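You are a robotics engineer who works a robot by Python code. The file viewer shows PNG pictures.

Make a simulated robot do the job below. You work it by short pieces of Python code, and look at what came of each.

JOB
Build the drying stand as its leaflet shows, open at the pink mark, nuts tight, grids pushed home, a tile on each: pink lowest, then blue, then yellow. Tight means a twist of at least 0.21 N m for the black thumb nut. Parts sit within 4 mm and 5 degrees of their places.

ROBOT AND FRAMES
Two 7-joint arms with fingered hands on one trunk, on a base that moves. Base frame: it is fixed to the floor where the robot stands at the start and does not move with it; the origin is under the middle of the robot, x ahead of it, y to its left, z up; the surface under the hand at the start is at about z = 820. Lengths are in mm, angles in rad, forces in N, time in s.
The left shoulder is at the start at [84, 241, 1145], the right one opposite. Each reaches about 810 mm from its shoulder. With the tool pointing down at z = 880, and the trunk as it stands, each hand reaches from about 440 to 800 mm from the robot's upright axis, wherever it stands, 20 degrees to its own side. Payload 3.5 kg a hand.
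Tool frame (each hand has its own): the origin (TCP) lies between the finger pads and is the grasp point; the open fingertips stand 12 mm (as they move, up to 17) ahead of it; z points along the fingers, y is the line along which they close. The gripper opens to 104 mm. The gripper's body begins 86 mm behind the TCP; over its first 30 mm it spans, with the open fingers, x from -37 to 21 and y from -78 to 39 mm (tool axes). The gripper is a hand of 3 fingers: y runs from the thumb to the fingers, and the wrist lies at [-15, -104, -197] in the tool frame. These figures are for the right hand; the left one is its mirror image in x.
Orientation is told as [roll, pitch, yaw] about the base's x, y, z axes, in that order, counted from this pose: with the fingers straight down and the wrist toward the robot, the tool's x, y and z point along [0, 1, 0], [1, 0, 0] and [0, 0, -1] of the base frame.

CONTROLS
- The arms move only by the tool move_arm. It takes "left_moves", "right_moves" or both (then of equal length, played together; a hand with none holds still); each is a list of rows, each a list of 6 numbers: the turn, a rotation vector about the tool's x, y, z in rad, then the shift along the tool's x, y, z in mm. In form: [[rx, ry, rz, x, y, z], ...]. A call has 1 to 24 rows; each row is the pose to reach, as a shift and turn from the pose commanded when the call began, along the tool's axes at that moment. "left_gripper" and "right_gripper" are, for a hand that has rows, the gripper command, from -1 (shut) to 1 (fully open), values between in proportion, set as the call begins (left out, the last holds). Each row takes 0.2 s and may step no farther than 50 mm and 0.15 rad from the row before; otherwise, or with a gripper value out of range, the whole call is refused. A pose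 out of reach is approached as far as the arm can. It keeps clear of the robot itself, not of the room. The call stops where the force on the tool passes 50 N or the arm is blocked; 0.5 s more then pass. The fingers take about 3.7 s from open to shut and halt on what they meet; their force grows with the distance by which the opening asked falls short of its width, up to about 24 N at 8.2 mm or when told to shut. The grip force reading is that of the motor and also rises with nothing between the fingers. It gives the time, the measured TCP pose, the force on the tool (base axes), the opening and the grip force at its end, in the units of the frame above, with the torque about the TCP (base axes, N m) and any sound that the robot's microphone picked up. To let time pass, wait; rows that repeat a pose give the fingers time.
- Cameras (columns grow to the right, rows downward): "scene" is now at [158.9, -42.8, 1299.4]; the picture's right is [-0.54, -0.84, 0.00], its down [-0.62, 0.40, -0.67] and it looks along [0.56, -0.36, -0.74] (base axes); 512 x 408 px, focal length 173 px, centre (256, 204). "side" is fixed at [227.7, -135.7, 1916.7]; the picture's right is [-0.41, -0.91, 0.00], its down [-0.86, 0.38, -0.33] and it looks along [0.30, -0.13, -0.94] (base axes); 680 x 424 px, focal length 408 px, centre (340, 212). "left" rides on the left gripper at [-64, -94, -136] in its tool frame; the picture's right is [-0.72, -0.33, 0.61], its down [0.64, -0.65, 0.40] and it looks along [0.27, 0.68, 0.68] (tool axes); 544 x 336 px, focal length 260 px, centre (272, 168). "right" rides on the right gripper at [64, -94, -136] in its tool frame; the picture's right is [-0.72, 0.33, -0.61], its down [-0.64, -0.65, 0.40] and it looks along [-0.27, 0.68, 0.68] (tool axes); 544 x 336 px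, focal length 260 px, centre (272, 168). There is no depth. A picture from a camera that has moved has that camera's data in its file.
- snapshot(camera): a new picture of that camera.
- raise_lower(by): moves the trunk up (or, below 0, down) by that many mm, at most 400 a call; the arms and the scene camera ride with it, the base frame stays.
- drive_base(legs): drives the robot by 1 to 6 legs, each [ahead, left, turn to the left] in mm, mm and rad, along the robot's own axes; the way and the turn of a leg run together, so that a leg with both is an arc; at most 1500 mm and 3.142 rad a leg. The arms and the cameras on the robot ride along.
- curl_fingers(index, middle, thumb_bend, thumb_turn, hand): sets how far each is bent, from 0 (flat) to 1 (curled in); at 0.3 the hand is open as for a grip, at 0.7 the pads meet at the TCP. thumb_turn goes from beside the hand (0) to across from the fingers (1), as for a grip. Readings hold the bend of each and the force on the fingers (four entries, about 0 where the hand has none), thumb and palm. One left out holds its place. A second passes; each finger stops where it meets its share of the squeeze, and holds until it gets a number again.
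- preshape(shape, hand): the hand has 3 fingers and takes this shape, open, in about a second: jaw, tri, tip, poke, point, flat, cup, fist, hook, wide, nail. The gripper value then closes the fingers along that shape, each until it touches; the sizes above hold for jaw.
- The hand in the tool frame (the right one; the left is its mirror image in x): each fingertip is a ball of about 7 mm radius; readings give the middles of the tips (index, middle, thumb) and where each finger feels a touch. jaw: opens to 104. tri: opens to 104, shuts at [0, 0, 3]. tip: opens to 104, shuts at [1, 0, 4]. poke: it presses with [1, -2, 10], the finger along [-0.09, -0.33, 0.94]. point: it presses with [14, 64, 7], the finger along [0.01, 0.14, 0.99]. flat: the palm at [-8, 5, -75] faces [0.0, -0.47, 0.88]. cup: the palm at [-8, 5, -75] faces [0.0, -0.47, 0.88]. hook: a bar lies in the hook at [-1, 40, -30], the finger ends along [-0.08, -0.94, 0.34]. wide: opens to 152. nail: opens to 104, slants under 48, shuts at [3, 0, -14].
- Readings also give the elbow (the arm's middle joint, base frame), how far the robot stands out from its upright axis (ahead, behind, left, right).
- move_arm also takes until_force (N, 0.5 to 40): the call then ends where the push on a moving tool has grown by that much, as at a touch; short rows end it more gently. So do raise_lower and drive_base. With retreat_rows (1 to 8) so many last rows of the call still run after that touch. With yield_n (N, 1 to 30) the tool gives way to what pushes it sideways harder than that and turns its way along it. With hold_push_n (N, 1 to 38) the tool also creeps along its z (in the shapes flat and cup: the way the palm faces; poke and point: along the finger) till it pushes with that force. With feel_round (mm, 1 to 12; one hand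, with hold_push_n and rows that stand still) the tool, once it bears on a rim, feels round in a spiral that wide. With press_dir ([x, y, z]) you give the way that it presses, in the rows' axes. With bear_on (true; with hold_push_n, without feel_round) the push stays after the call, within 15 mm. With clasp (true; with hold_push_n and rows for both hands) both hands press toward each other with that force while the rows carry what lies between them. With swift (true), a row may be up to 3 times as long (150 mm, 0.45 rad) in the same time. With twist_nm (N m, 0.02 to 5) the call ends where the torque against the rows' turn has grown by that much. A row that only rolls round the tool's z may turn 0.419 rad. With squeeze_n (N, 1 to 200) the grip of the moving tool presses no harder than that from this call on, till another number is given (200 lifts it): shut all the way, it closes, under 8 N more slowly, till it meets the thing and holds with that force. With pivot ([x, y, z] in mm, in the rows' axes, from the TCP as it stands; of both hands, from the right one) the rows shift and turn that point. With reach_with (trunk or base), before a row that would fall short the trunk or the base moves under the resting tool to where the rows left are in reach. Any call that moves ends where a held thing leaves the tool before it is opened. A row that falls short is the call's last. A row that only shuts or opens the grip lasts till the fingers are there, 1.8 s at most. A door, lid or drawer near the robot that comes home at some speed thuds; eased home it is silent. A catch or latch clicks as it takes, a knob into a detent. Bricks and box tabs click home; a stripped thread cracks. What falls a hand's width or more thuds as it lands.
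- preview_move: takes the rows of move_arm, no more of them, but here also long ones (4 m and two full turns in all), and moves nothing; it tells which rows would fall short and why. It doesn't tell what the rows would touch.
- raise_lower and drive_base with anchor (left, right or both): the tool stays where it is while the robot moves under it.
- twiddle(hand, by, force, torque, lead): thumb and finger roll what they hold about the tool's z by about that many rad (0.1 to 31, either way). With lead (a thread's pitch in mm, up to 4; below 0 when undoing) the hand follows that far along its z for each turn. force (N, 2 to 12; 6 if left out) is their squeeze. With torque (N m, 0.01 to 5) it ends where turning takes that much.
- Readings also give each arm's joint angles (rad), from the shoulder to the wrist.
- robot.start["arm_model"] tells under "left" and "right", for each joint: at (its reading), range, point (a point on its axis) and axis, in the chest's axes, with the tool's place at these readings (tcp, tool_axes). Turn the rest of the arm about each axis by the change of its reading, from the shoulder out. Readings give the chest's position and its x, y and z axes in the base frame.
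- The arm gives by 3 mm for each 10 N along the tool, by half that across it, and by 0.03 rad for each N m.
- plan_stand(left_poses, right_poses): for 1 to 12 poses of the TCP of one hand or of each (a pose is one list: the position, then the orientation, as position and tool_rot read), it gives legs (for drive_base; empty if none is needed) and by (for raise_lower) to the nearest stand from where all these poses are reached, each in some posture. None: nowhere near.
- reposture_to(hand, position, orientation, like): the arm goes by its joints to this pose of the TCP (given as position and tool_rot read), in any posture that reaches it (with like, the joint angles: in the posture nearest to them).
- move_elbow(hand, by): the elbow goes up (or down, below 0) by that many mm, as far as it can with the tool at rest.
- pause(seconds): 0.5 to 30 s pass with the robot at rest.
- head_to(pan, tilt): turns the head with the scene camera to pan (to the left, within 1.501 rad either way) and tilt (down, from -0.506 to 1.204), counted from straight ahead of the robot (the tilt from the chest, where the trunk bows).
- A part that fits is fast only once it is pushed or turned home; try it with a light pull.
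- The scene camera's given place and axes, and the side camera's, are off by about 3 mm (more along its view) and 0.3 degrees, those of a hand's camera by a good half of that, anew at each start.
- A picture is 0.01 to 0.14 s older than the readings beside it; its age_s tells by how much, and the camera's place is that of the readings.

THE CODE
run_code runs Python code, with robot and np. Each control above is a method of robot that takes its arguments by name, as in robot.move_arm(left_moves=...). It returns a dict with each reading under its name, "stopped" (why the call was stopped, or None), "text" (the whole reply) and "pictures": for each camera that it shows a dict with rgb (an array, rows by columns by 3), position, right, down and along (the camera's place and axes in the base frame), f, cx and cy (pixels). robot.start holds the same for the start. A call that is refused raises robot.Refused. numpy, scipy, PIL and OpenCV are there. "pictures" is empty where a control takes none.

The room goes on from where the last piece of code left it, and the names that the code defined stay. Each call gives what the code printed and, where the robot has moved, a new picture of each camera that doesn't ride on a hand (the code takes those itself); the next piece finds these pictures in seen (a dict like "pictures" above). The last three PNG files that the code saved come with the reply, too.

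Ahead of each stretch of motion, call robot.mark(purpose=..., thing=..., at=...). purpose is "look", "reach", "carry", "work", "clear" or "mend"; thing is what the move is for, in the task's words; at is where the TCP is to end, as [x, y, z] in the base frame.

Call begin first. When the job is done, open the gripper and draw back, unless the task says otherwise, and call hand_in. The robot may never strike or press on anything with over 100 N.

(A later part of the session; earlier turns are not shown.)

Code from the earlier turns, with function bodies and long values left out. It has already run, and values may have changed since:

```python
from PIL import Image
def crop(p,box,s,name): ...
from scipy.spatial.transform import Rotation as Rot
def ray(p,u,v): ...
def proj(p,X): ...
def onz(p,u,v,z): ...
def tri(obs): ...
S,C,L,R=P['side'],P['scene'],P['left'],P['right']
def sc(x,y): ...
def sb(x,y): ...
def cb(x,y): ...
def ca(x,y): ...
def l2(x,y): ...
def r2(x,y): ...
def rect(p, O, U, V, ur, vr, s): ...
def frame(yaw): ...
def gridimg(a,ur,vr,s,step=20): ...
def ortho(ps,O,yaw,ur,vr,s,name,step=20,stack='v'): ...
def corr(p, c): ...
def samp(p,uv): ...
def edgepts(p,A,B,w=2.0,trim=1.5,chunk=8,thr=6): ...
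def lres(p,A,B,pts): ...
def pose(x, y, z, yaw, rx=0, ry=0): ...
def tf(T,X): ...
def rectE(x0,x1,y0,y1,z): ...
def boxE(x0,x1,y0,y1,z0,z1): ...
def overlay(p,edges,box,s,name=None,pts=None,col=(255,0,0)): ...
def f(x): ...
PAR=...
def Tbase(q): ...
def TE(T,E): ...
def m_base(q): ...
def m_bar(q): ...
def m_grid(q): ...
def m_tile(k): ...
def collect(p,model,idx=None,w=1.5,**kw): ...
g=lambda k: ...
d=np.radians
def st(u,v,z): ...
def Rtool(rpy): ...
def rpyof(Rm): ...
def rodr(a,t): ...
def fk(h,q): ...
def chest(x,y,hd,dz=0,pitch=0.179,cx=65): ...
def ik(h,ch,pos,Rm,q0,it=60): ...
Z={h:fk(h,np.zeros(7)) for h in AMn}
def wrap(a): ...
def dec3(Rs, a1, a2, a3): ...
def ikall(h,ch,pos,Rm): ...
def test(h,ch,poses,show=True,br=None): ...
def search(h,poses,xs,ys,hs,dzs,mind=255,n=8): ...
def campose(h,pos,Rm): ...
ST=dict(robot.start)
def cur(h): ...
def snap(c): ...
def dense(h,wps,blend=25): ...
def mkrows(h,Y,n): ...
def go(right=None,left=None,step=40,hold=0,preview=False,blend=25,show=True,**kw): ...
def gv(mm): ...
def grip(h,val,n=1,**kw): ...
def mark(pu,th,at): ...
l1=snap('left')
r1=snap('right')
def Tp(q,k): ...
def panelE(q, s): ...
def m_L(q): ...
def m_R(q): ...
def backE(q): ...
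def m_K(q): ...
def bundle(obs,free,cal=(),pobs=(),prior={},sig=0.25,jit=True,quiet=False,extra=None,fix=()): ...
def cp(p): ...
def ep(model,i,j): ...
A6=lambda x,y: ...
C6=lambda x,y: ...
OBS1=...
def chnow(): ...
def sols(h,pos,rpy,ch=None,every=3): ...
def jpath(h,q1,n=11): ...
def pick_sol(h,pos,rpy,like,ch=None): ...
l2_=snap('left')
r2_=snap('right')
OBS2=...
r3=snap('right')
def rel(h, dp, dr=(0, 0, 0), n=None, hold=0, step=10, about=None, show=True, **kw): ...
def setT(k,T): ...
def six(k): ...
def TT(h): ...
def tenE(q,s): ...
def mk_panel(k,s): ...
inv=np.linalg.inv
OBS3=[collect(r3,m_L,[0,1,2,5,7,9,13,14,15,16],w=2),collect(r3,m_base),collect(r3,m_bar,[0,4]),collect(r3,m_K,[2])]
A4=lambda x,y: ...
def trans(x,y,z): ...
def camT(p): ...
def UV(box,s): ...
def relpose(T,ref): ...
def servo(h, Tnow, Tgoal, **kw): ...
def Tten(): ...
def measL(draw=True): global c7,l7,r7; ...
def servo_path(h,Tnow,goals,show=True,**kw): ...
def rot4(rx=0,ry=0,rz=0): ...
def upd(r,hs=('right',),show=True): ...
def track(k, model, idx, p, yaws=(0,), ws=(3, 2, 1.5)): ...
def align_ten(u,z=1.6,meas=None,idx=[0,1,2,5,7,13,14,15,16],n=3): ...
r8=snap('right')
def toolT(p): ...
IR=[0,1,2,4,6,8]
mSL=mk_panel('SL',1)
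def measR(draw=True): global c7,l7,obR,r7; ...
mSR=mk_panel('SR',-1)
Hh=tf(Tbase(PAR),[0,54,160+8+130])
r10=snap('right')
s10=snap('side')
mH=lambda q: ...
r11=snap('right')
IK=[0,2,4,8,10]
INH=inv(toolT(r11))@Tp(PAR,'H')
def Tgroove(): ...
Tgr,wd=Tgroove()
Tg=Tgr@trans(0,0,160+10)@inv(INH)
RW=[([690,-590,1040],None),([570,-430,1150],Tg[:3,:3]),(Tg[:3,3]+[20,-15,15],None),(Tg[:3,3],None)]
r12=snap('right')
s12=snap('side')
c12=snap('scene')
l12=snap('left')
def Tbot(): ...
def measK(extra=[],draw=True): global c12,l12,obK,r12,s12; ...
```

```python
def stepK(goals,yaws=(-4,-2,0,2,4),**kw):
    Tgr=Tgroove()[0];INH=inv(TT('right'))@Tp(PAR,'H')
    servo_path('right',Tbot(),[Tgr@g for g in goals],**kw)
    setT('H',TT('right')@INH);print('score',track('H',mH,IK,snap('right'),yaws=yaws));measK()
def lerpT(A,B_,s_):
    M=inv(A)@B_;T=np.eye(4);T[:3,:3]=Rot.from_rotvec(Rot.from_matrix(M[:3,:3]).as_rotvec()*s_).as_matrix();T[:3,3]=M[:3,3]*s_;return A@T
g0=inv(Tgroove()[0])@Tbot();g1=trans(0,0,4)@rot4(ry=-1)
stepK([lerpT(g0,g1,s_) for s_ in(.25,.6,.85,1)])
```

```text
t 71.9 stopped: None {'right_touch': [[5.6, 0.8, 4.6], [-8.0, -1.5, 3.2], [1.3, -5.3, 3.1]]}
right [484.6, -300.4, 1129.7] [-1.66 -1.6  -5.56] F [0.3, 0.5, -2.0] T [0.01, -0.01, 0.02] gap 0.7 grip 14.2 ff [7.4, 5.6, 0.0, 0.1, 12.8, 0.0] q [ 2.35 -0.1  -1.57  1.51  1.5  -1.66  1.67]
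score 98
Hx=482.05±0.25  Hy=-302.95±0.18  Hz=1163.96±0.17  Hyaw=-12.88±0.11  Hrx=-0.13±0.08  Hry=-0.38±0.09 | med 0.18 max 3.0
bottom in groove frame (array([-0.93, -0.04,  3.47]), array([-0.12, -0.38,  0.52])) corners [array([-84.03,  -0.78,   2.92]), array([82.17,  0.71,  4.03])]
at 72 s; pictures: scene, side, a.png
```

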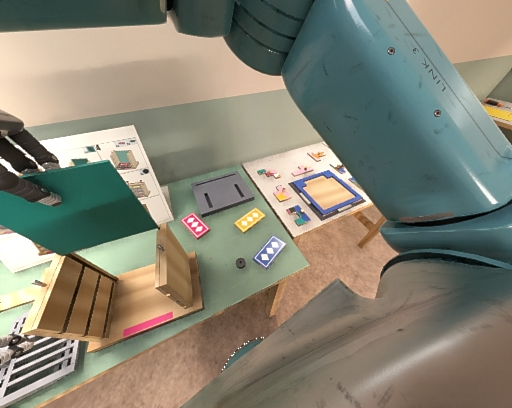

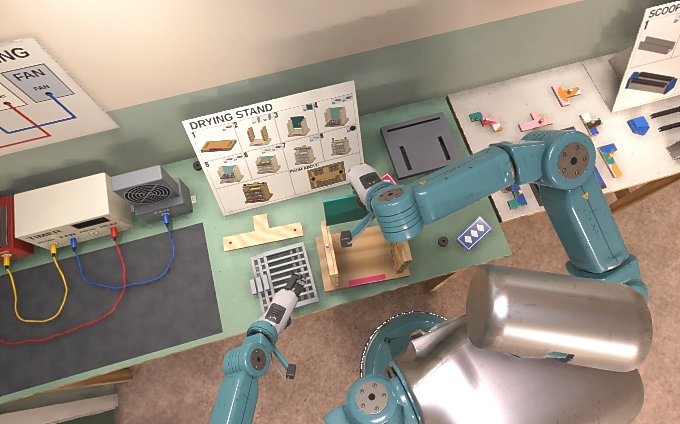

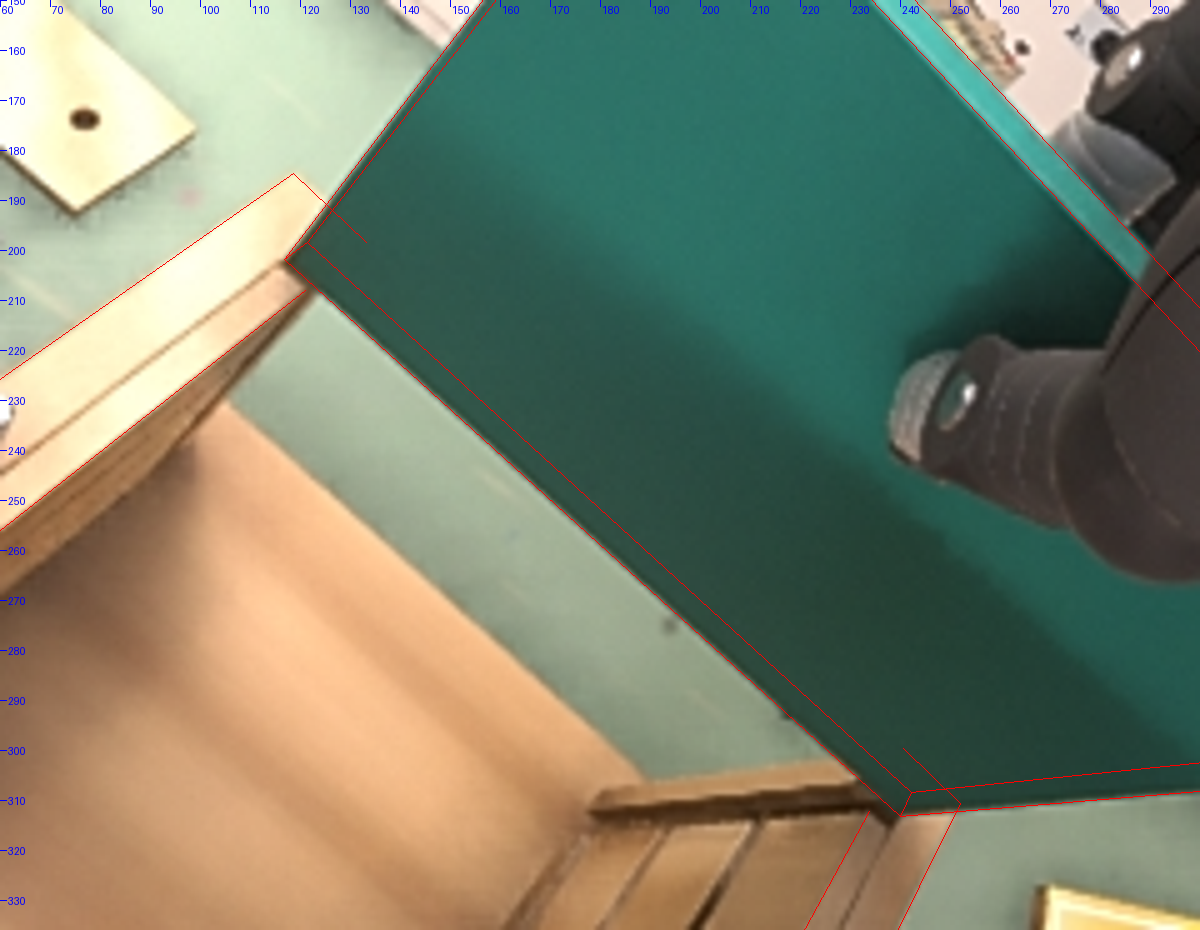

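```python
mark('work','back panel',np.array(ST['right_position'])-[0,0,163])
stepK([trans(0.1,0,z)@rot4(ry=-0.4) for z in(2.3,1,-1,-4,-8,-12)],until_force=3)
```

```text
t 73.5 stopped: None {'right_touch': [[5.1, 0.8, 4.1], [-8.9, -0.7, 4.6], [1.3, -5.9, 2.7]]}
right [485.2, -301.7, 1115.6] [-1.49 -1.55 -6.07] F [-0.2, -0.1, 0.0] T [-0.01, 0.0, 0.0] gap 0.7 grip 14.4 ff [7.2, 5.6, 0.1, 0.0, 12.8, 0.1] q [ 2.33 -0.1  -1.58  1.54  1.48 -1.65  1.71]
score 69
Hx=480.84±0.25  Hy=-304.02±0.20  Hz=1153.14±0.20  Hyaw=-13.16±0.12  Hrx=-0.55±0.08  Hry=0.12±0.12 | med 0.26 max 3.1
bottom in groove frame (array([-1.01, -2.17, -7.34]), array([-0.55,  0.12,  0.23])) corners [array([-84.12,  -2.51,  -7.16]), array([82.09, -1.83, -7.53])]
at 73 s; pictures: scene, side, a.png
```

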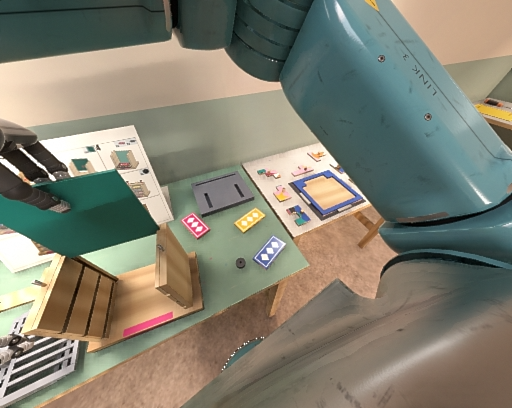

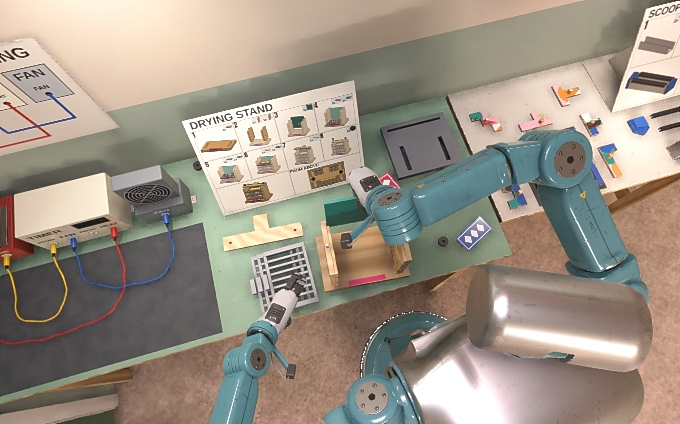

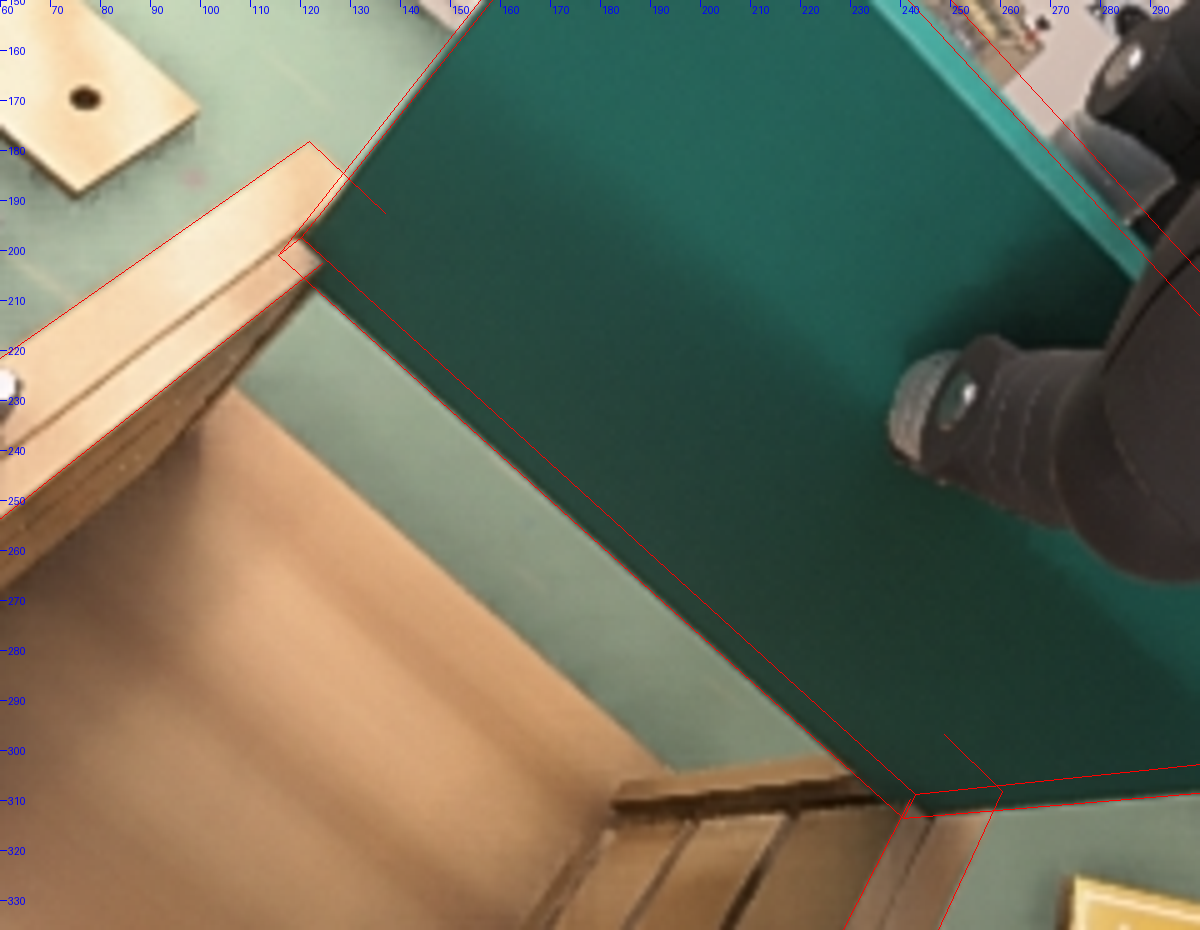

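```python
setT('H',Tgroove()[0]@trans(0.1,0,-12)@rot4(ry=-0.4)@trans(0,0,PAR['kh']));measK(draw=False)
zs=list(np.linspace(-12,-164,17)[1:])
z0=ST['right_position'][2]
servo_path('right',Tbot(),[Tgroove()[0]@trans(0,0.3,z) for z in zs],until_force=5)
print('went down',z0-ST['right_position'][2])
r13=snap('right');l13=snap('left')
crop(r13,(0,0,544,336),2.5,'a.png');crop(l13,(150,0,500,200),3.5,'b.png')
```

```text
Hx=481.63±0.27  Hy=-303.61±0.18  Hz=1148.88±0.28  Hyaw=-13.51±0.12  Hrx=-0.10±0.08  Hry=-0.55±0.10 | med 0.18 max 2.6
bottom in groove frame (array([  0.26,  -0.25, -11.6 ]), array([-0.1 , -0.55, -0.12])) corners [array([-82.84,  -0.08, -12.39]), array([ 83.36,  -0.42, -10.8 ])]
t 80.3 stopped: stopped in row 16 (right hand): the force on the tool changed by as much as was asked; the commanded pose now lies on the row's line, as far along as the tool got {'right_touch': [[7.6, 1.6, 4.5], [-11.1, -2.1, 4.0], [1.5, -5.3, 2.4]]}
right [485.7, -301.9, 966.9] [-1.15 -1.83 -6.07] F [0.6, 1.5, 2.0] T [0.0, 0.02, 0.02] gap 0.7 grip 14.1 ff [7.4, 5.5, 0.0, 0.0, 13.7, 0.1] q [ 1.91 -0.1  -1.65  1.71  1.08 -1.7   1.9 ]
went down 148.69999999999993
at 80 s; pictures: scene, side, a.png, b.png
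```

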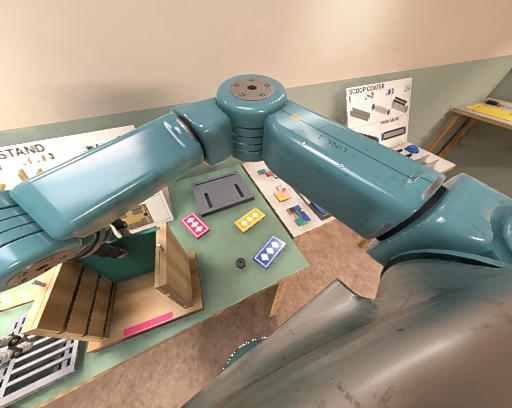

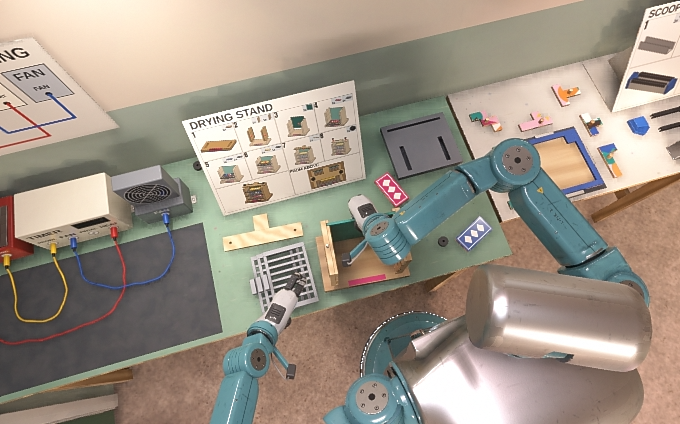

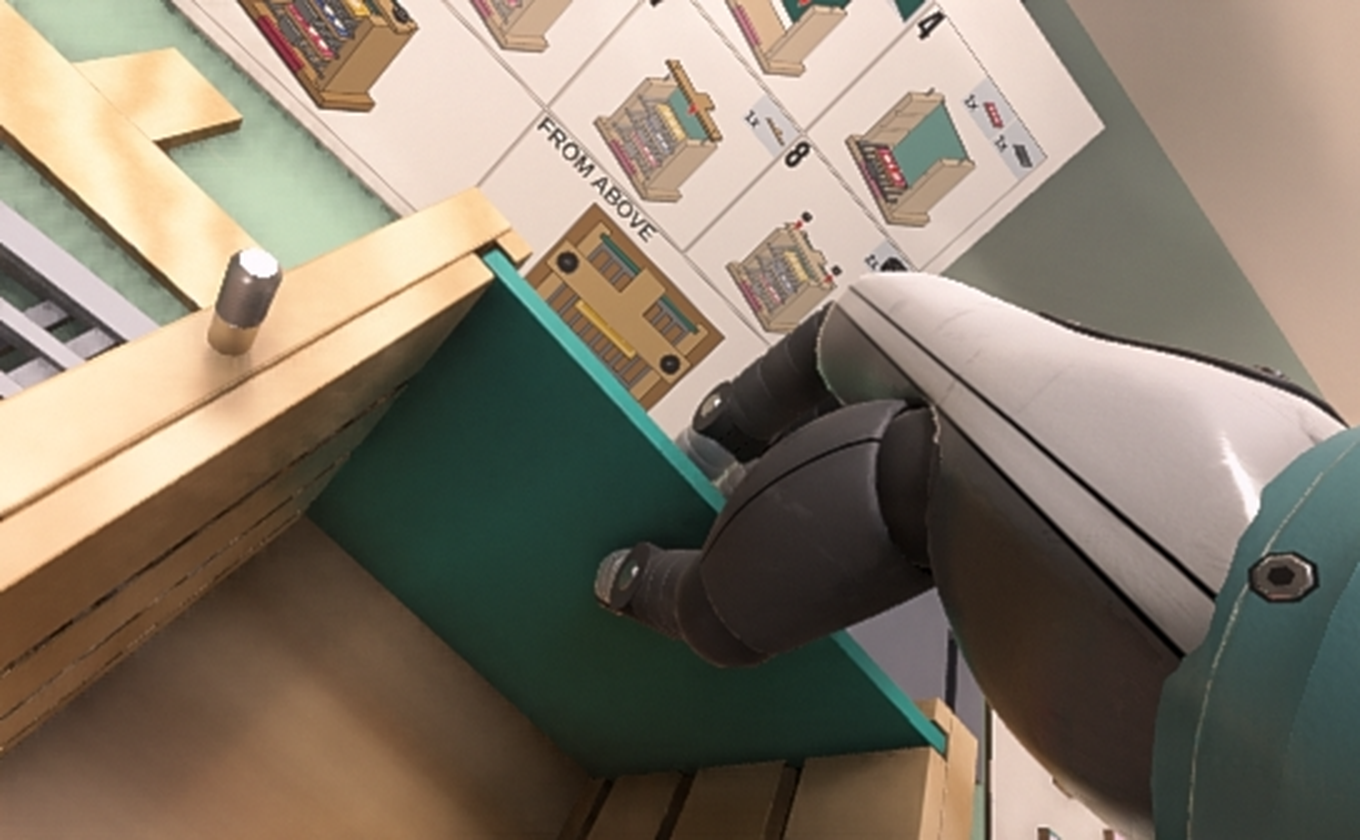

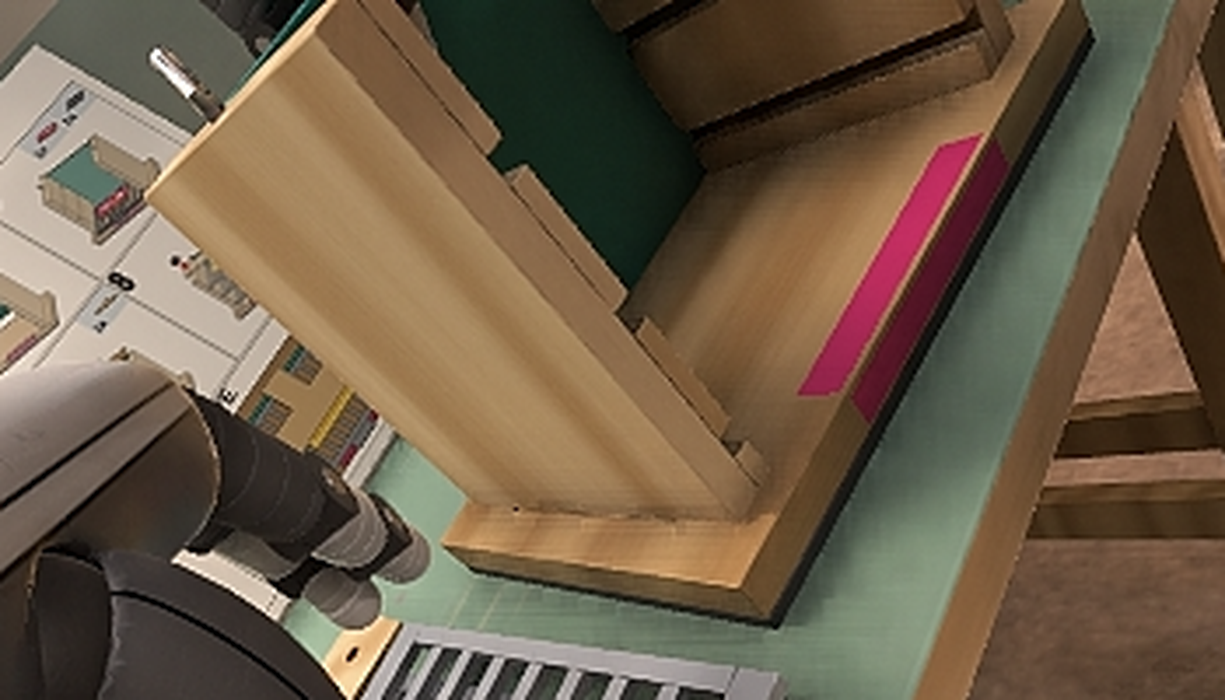

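```python
PAR.update(tit=8,px=573,py=-455,pyaw=102.3,tiz=829.5)
def tileE(q): return boxE(-q['til']/2,q['til']/2,-q['tiw']/2,q['tiw']/2,0,-q['tit'])
def mk_tile(k): return lambda q: TE(pose(q[k+'x'],q[k+'y'],q['tiz'],q[k+'yaw']),tileE(q))
mp,my,mu=mk_tile('p'),mk_tile('y'),mk_tile('u')
def view(p,E,s=None,m=12,size=450):
    uv=np.array([proj(cp(p),x) for e in E for x in e]);lo=np.floor(uv.min(0)-m).astype(int);hi=np.ceil(uv.max(0)+m).astype(int)
    w=int(max(hi-lo));c=(lo+hi)//2;box=(int(c[0]-w//2),int(c[1]-w//2),int(c[0]-w//2+w),int(c[1]-w//2+w))
    return np.array(overlay(cp(p),E,box,size/w).resize((size,size)))
def sheet(ims,name,cols=3):
    while len(ims)%cols: ims.append(ims[0]*0)
    Image.fromarray(np.vstack([np.hstack(ims[i:i+cols]) for i in range(0,len(ims),cols)])).save(name)
sheet([view(l1,mp(PAR)),view(l2_,mp(PAR)),view(r8,mp(PAR)),view(r1,my(PAR)),view(r8,my(PAR)),view(s10,mu(PAR))],'a.png')
PAR.update(gt=5,hh=20,hw=40,ht=12,gs=16)
def gridE(q):
    w,dd=q['gw']/2,q['gd']/2
    return boxE(-w,w,-dd,dd,0,-q['gt'])+boxE(-q['hw']/2,q['hw']/2,-dd-q['ht'],-dd,q['hh']-q['gt'],-q['gt'])
def Tgrid(q,i): return pose(q['gx'],q['gy'],q['gz'],q['gyaw'])@trans(0,-q['gs']*i,-q['gt']*i)
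mG=[(lambda q,i=i: TE(Tgrid(q,i),gridE(q))) for i in range(3)]
E=sum([m(PAR)[12:] for m in mG],[])
sheet([view(l2_,E,size=650),view(L,E,size=650),view(C,E,size=650),view(r2_,E,size=650)],'b.png',2)
```

```text
at 80 s; pictures: a.png, b.png
```

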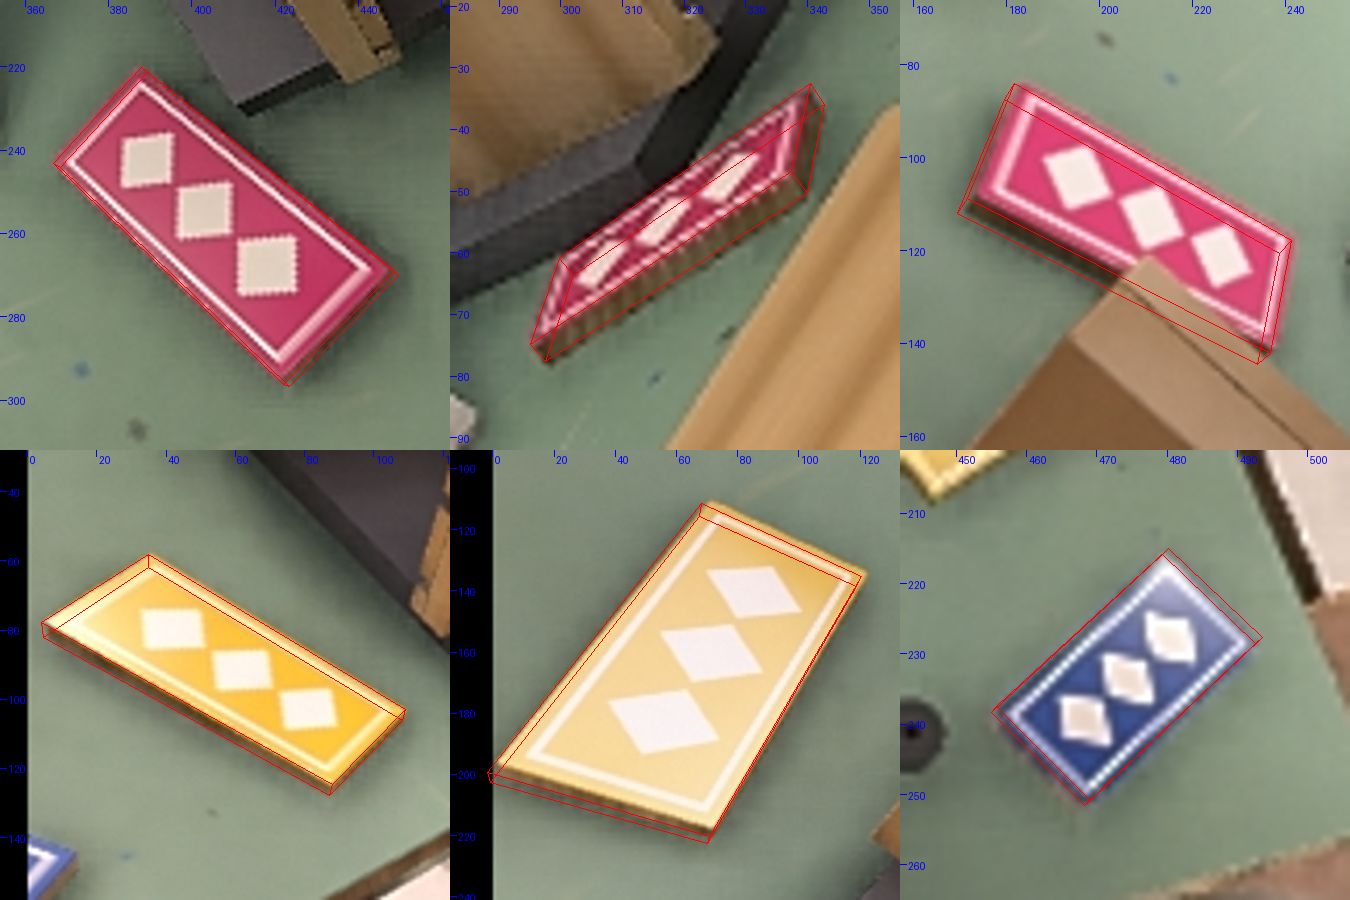

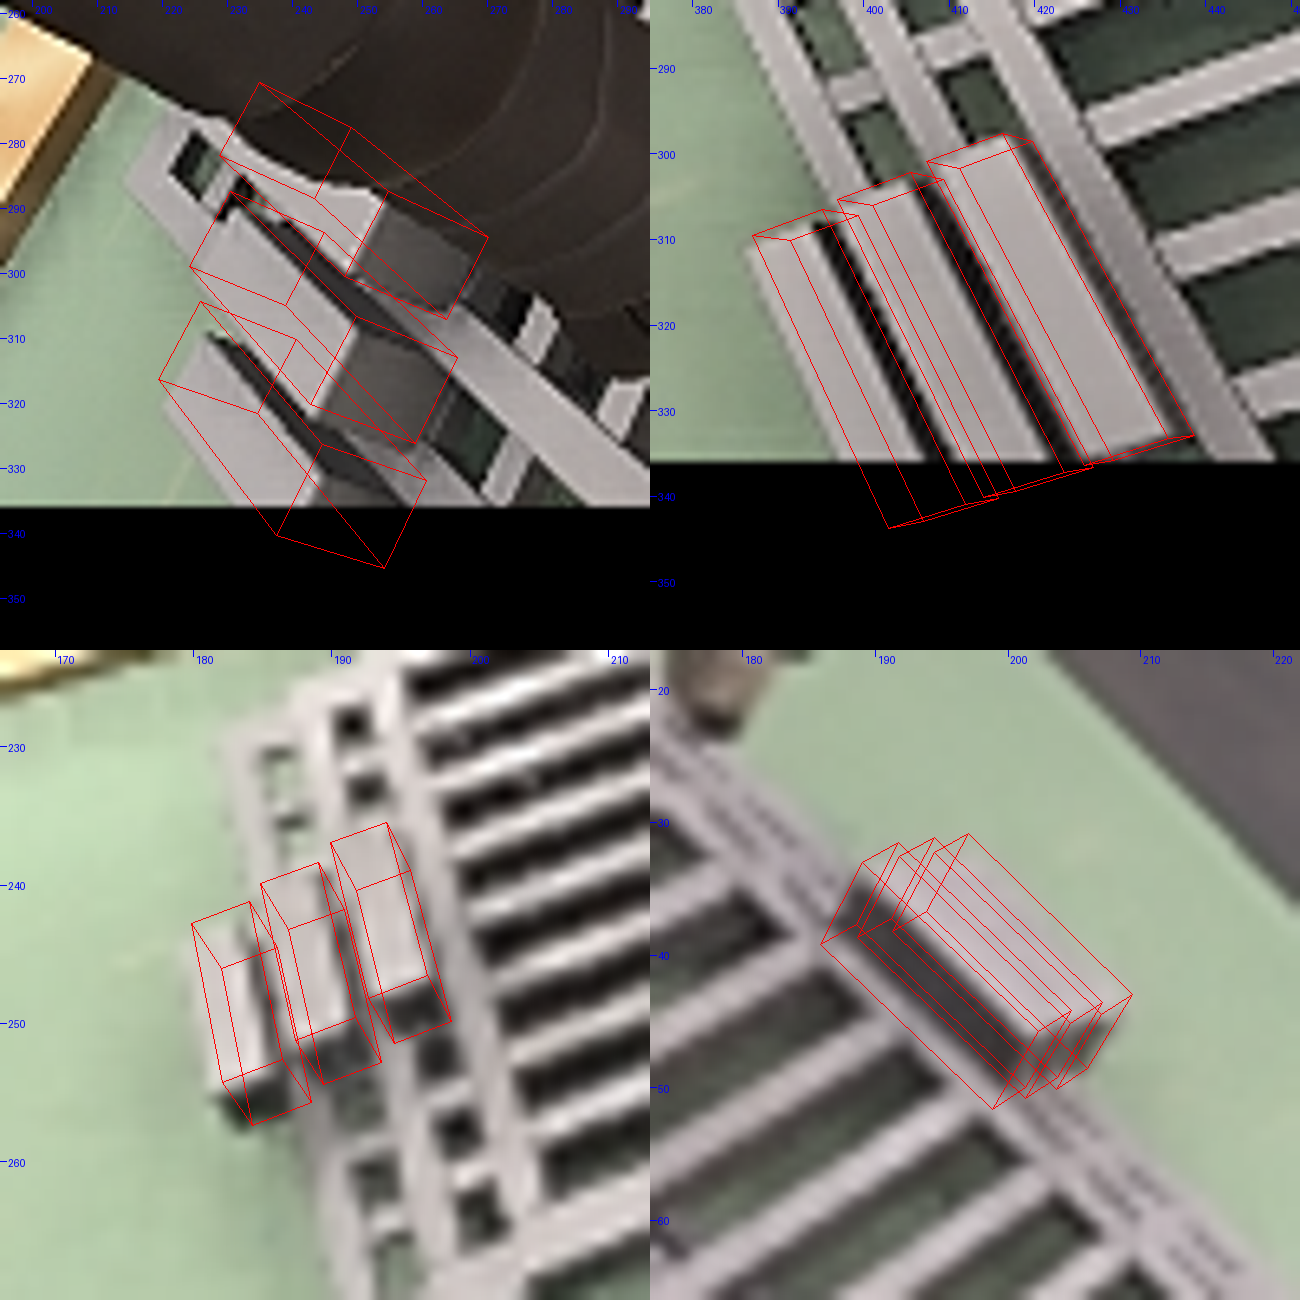

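```python
def mk_white(k):
    return lambda q: TE(pose(q[k+'x'],q[k+'y'],q['tiz'],q[k+'yaw']),tileE(q))
for it in range(2):
    ob=[collect(l1,mp,[0,1,2],w=1.2),collect(l2_,mp,[0,6,7],w=1),collect(r8,mp,[2,3,4],w=1.2),collect(r1,my,[2,3,4,5]),collect(r8,my,[0,1,2,3],w=2.5),collect(s10,mp,[0,1,2,3],w=1),collect(s10,my,[1,2]),collect(s10,mu,[1,2],w=1),collect(r8,m_R,IR,w=2),collect(r3,mp,[3,4,2])]
    OBST=ob
    bundle(ob+OBS1[:6]+OBS2[:1]+OBS3,['px','py','pyaw','yx','yy','yyaw','tiz','tit'],quiet=it==0)
Tt=pose(PAR['px'],PAR['py'],PAR['tiz'],PAR['pyaw'])
print('rack corner in tile frame',tf(inv(Tt),onz(cp(l1),324+519/6,10+1315/6,839.5)),tf(inv(Tt),onz(cp(l1),324+640/6,10+1256/6,839.5)))
print('pink diamond',tri([(cp(l1),1008/2.5,636/2.5),(cp(r8),60+453/3,80+98/3),(cp(S),360+222/7,80+766/7)]))
mark('clear','back panel',np.array(ST['right_position'])+[0,0,85])
grip('right',gv(28))
```

```text
px=573.94±0.13  py=-454.31±0.15  pyaw=102.54±0.20  yx=491.81±0.16  yy=-617.80±0.23  yyaw=9.57±0.16  tiz=828.83±0.22  tit=8.91±0.27 | med 0.23 max 2.6
rack corner in tile frame [ 12.32 -35.66  10.67] [  1.73 -63.94  10.67]
pink diamond (array([ 573.45, -454.75,  830.11]), [0.15, 0.07, 0.17])
t 81.8 stopped: None {'left_mean force': [-0.05, -0.12, 0.02], 'right_mean force': [-0.12, 0.52, 0.43]}
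right [485.9, -303.2, 964.6] [-1.15 -1.78 -6.07] F [-0.1, -0.2, 0.3] T [-0.02, 0.01, 0.01] gap 27.3 grip 0.1 ff [0.0, 0.0, 0.1, 0.0, 0.0, 0.0] q [ 1.91 -0.1  -1.66  1.71  1.08 -1.7   1.89]
at 82 s; pictures: scene, side
```

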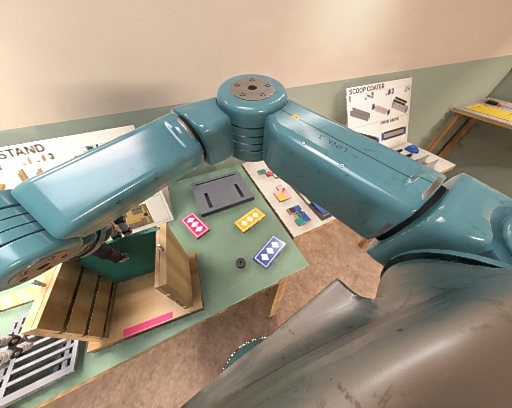

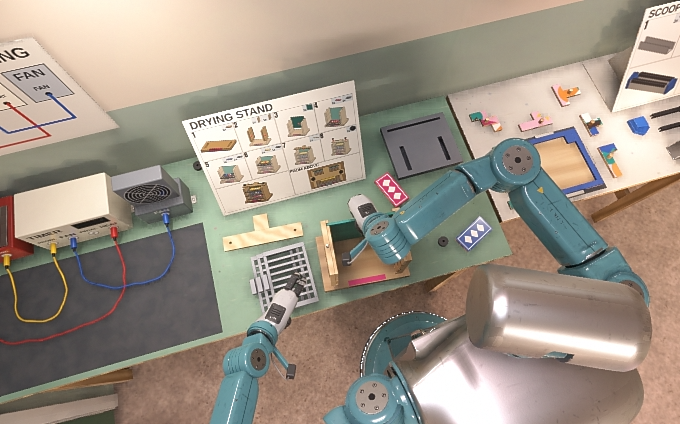

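```python
PAR['tiz']=829.5;PAR['tit']=8
Tt=pose(PAR['px'],PAR['py'],PAR['tiz'],PAR['pyaw'])
G=tf(Tt,[-4,0,3]);Rg=Rtool([0,0,d(PAR['pyaw'])])@rodr([1,0,0],d(-0.8))
p0,Rc=cur('right')
RW=[(p0+[0,0,80],None),([560,-440,1040],[0,0,d(65)]),(G+[0,0,100],Rg),(G+[0,0,22],Rg)]
go(right=RW,preview=True,blend=20)
mark('reach','pink tile',G)
go(right=RW,blend=20,step=36,right_gripper=gv(62))
r14=snap('right')
overlay(cp(r14),mp(PAR),(0,0,544,336),2.5,'a.png');print(ST['right_fingertips'])
```

```text
22 every row is in reach
right fingertips at the last pose, as now bent (base frame): [[559.0, -436.0, 853.0], [576.0, -433.0, 853.0], [575.0, -477.0, 854.0]]
t 86.9 stopped: None {}
right [569.3, -456.3, 855.7] [  0.11  -0.86 102.56] F [-0.5, 0.2, -0.5] T [0.01, 0.0, 0.04] gap 59.9 grip 0.0 ff [0.0, 0.0, 0.1, 0.1, 0.0, 0.1] q [ 1.44  0.41 -1.34  1.22  1.85 -1.24 -1.12]
[[6.7, 36.4, 3.2], [-11.0, 37.8, 3.7], [-0.5, -38.6, 3.3]]
at 87 s; pictures: scene, side, a.png
```

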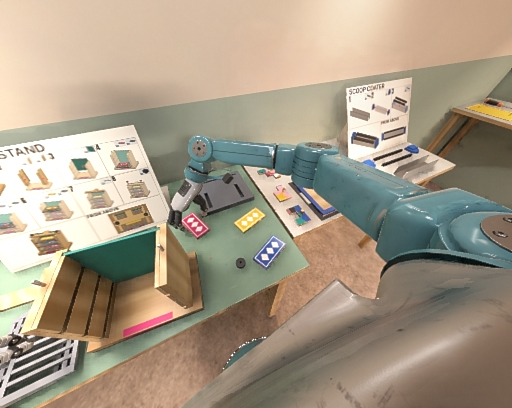

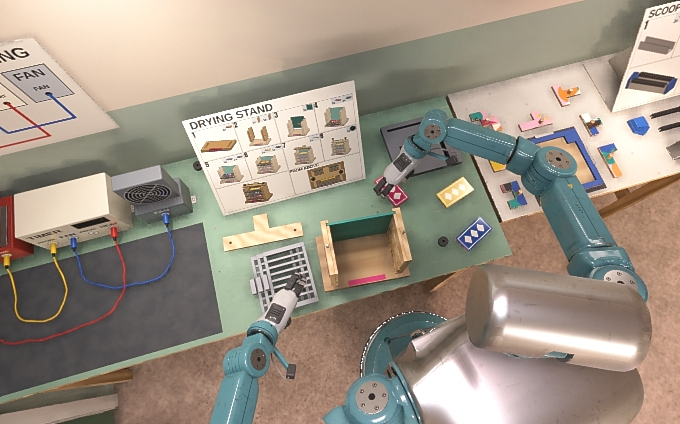

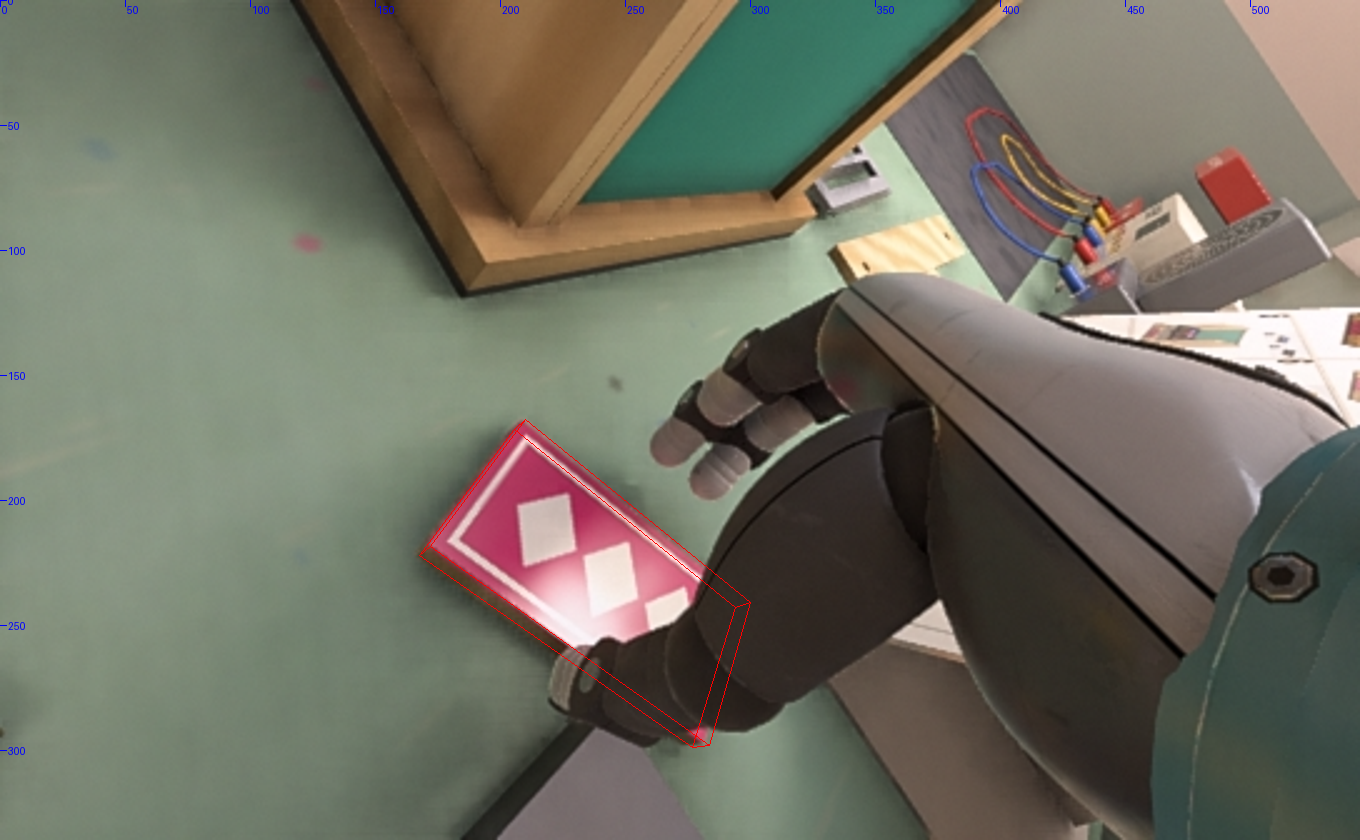

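```python
rel('right',[0,1,-27],n=6,until_force=2)
print(ST.get('right_touch'))
r15=snap('right');overlay(cp(r15),mp(PAR),(140,120,360,320),4,'a.png')
```

```text
t 88.9 stopped: stopped in row 6 (right hand): the force on the tool changed by as much as was asked; the commanded pose now lies on the row's line, as far along as the tool got {'right_touch': [None, None, [3.9, -43.8, 10.8]]}
right [569.6, -454.6, 831.2] [  0.11  -0.74 102.56] F [0.9, -0.4, 0.9] T [0.02, 0.01, -0.01] gap 60.3 grip 0.0 ff [0.1, 0.0, 0.0, 0.0, 0.4, 0.1] q [ 1.41  0.39 -1.38  1.18  1.86 -1.2  -1.16]
[None, None, [3.9, -43.8, 10.8]]
at 89 s; pictures: scene, side, a.png
```

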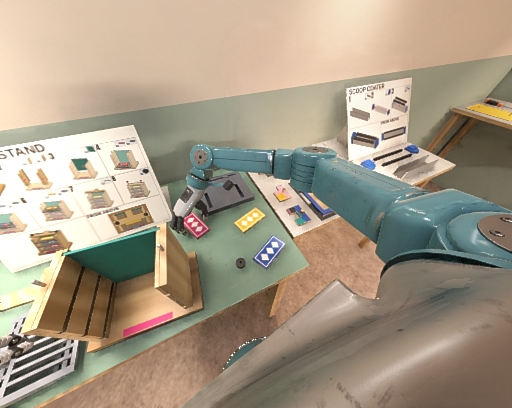

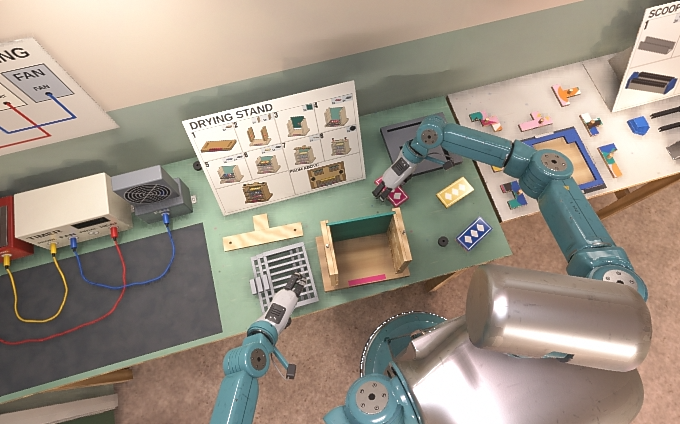

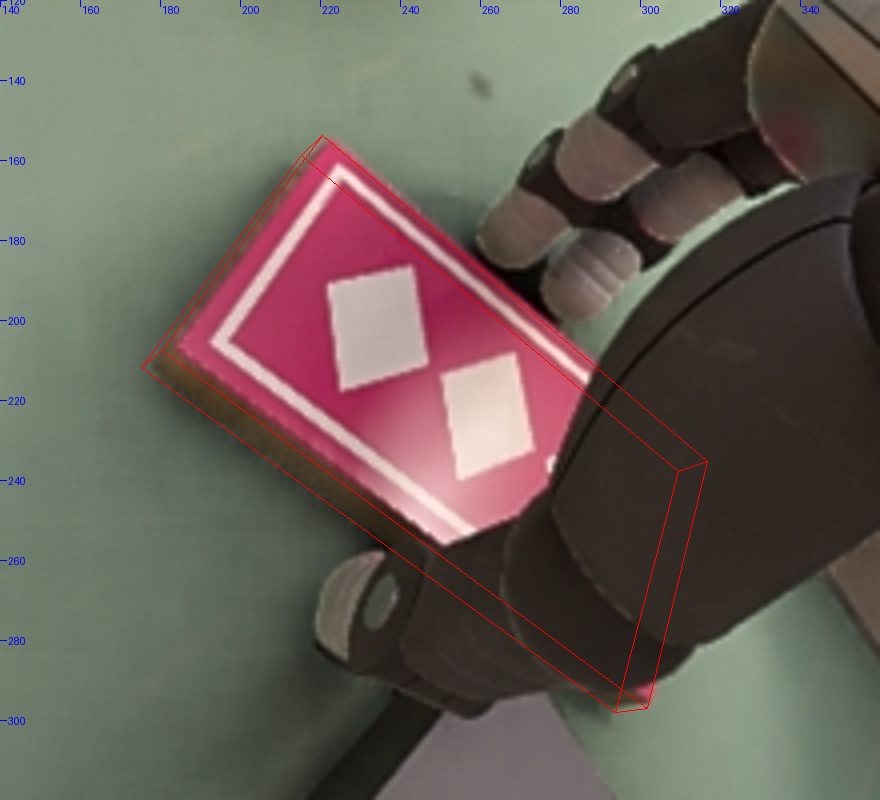

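```python
upd(robot.move_arm(right_moves=[[0,0,0,0,0,-0.4]],right_gripper=-1,squeeze_n=10))
mark('carry','pink tile',[430,-520,900])
rel('right',[0,0,40],step=10)
r16=snap('right');overlay(cp(r16),[],(140,120,360,320),4,'a.png')
```

```text
t 90.3 stopped: None {'right_touch': [[6.5, 23.9, 3.9], [-11.1, 24.2, 4.2], [0.5, -26.2, 2.7]]}
right [569.7, -455.0, 831.4] [  0.11  -0.74 102.56] F [0.1, -0.8, 0.6] T [-0.04, -0.01, 0.03] gap 45.1 grip 10.3 ff [5.6, 3.2, 0.0, 0.0, 9.5, 0.0] q [ 1.41  0.39 -1.38  1.18  1.86 -1.2  -1.16]
t 91.6 stopped: None {'right_touch': [[6.6, 24.4, 4.0], [-11.1, 23.5, 3.6], [0.0, -26.2, 3.0]]}
right [569.2, -454.2, 873.0] [  0.06  -0.8  102.44] F [0.3, 0.4, 0.0] T [-0.03, 0.02, 0.0] gap 44.6 grip 10.3 ff [5.8, 3.8, 0.0, 0.1, 9.6, 0.0] q [ 1.47  0.42 -1.35  1.24  1.87 -1.25 -1.09]
at 92 s; pictures: scene, side, a.png
```

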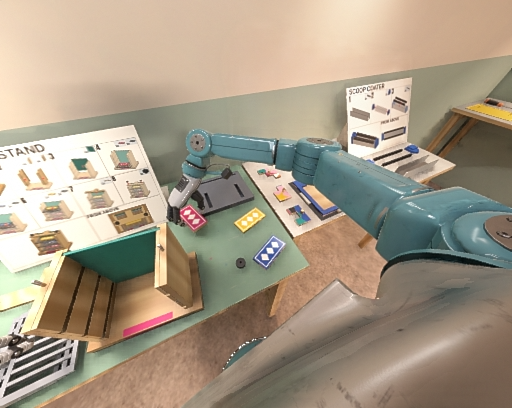

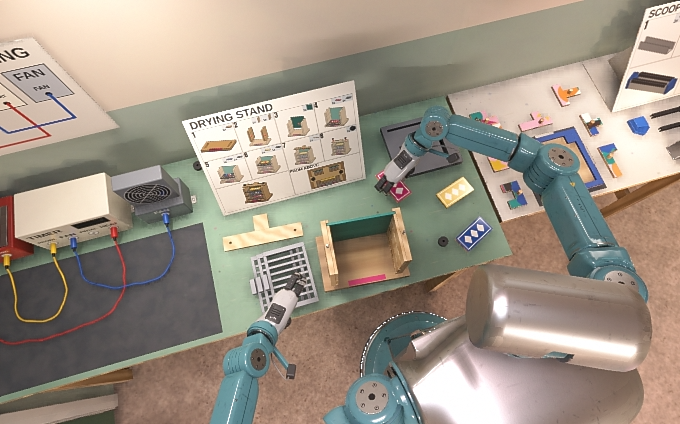

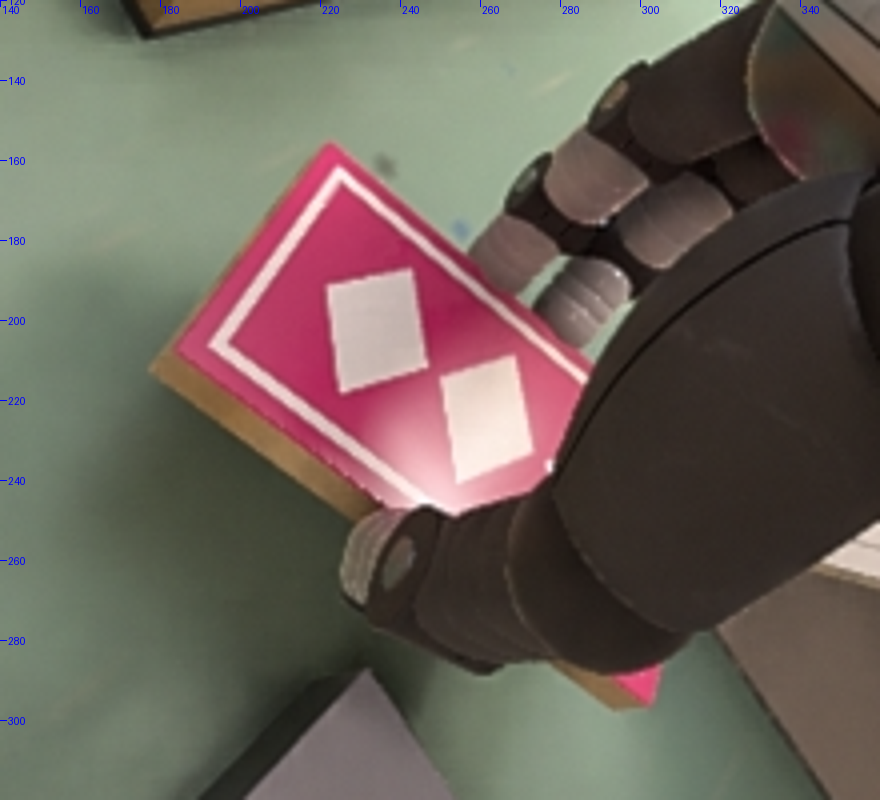

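```python
PAR.update(tit=9.5,tiz=830,gs=16.8)
def st(u,v,z): X=tf(Tbase(PAR),[u,v,0]);return [float(X[0]),float(X[1]),float(z)]
yb=float(d(PAR['byaw']));yg=float(d(PAR['gyaw']))
LB=[[float(x) for x in tf(Tgrid(PAR,0),[0,-50,12])]+[0,0,yg],[float(x) for x in tf(Tgrid(PAR,2),[0,-64,12])]+[0,0,yg]]+[st(0,v,z)+[0,0,yb] for v in(-200,-71) for z in(872,968)]+[[594,-66,832,0,0,-.21],st(0,0,1040)+[0,0,yb]]
RB=[st(0,-7,873)+[0,0,yb],st(0,-7,1040)+[0,0,yb],[363,-607,831,0,0,.3],[492,-618,831,0,0,.17]]
PSI=np.radians(np.arange(20,111,10.));res=[]
for x in range(-220,-59,20):
  for y in range(-300,-59,30):
    for hd in(-.4,-.3,-.2,-.1,0,.1):
      for dz in(0,):
        ch=chest(x,y,hd,dz);Ds=[]
        for h,ps_ in(('left',LB[:6]),('right',RB)):
            Sh=ch[0]+ch[1]@Z[h][2][1];sg=1 if h=='right' else -1
            Ds+=[np.linalg.norm(np.array(p[:3])+Rtool(p[3:])@[-15*sg,-104,-197]-Sh) for p in ps_]
        if max(Ds)>572: continue
        m=np.r_[test('left',ch,LB[:6],False,'q6<0'),test('right',ch,RB,False,'q6<0')]
        w=ch[1].T@(np.array(LB[3][:3])+Rtool(LB[3][3:])@[15,-104,-197]-ch[0])
        res.append((round(float(w[0])),round(float(m.min()),2),x,y,hd,int(max(Ds)),int(np.argmax(Ds)),int(m.argmin())))
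res.sort(reverse=True)
for r_ in res[:15]: print(r_)
print(robot.plan_stand(left_poses=LB[:6],right_poses=RB)['text'])
print(robot.plan_stand(left_poses=LB[:6])['text'])
print(robot.plan_stand(left_poses=LB[2:4])['text'])
```

```text
(230, 0.41, -160, -150, -0.1, 565, 1, 3)
(227, 0.33, -160, -180, -0.1, 567, 1, 3)
(224, 0.23, -160, -210, -0.1, 570, 1, 3)
(219, 0.14, -160, -210, -0.2, 561, 9, 3)
(213, 0.34, -140, -120, -0.1, 562, 9, 2)
(213, 0.05, -160, -240, -0.2, 556, 1, 3)
(211, 0.3, -140, -150, -0.2, 567, 9, 3)
(210, 0.36, -140, -150, -0.1, 547, 9, 3)
(207, 0.28, -140, -180, -0.1, 547, 1, 3)
(207, -1.0, -160, -270, -0.2, 564, 1, 3)
(206, 0.37, -140, -180, 0, 569, 1, 3)
(206, 0.34, -140, -150, 0, 568, 1, 4)
(206, 0.23, -140, -120, 0, 568, 1, 4)
(206, 0.13, -140, -90, 0, 570, 1, 4)
(205, 0.19, -140, -180, -0.2, 554, 9, 3)
legs: [[-150.0, 225.0, 0.0]]
by: -100.0
legs: [[-75.0, 375.0, 0.0], [0.0, 0.0, -0.262]]
by: 0.0
legs: []
by: 300.0
at 92 s; pictures: scene, side
```

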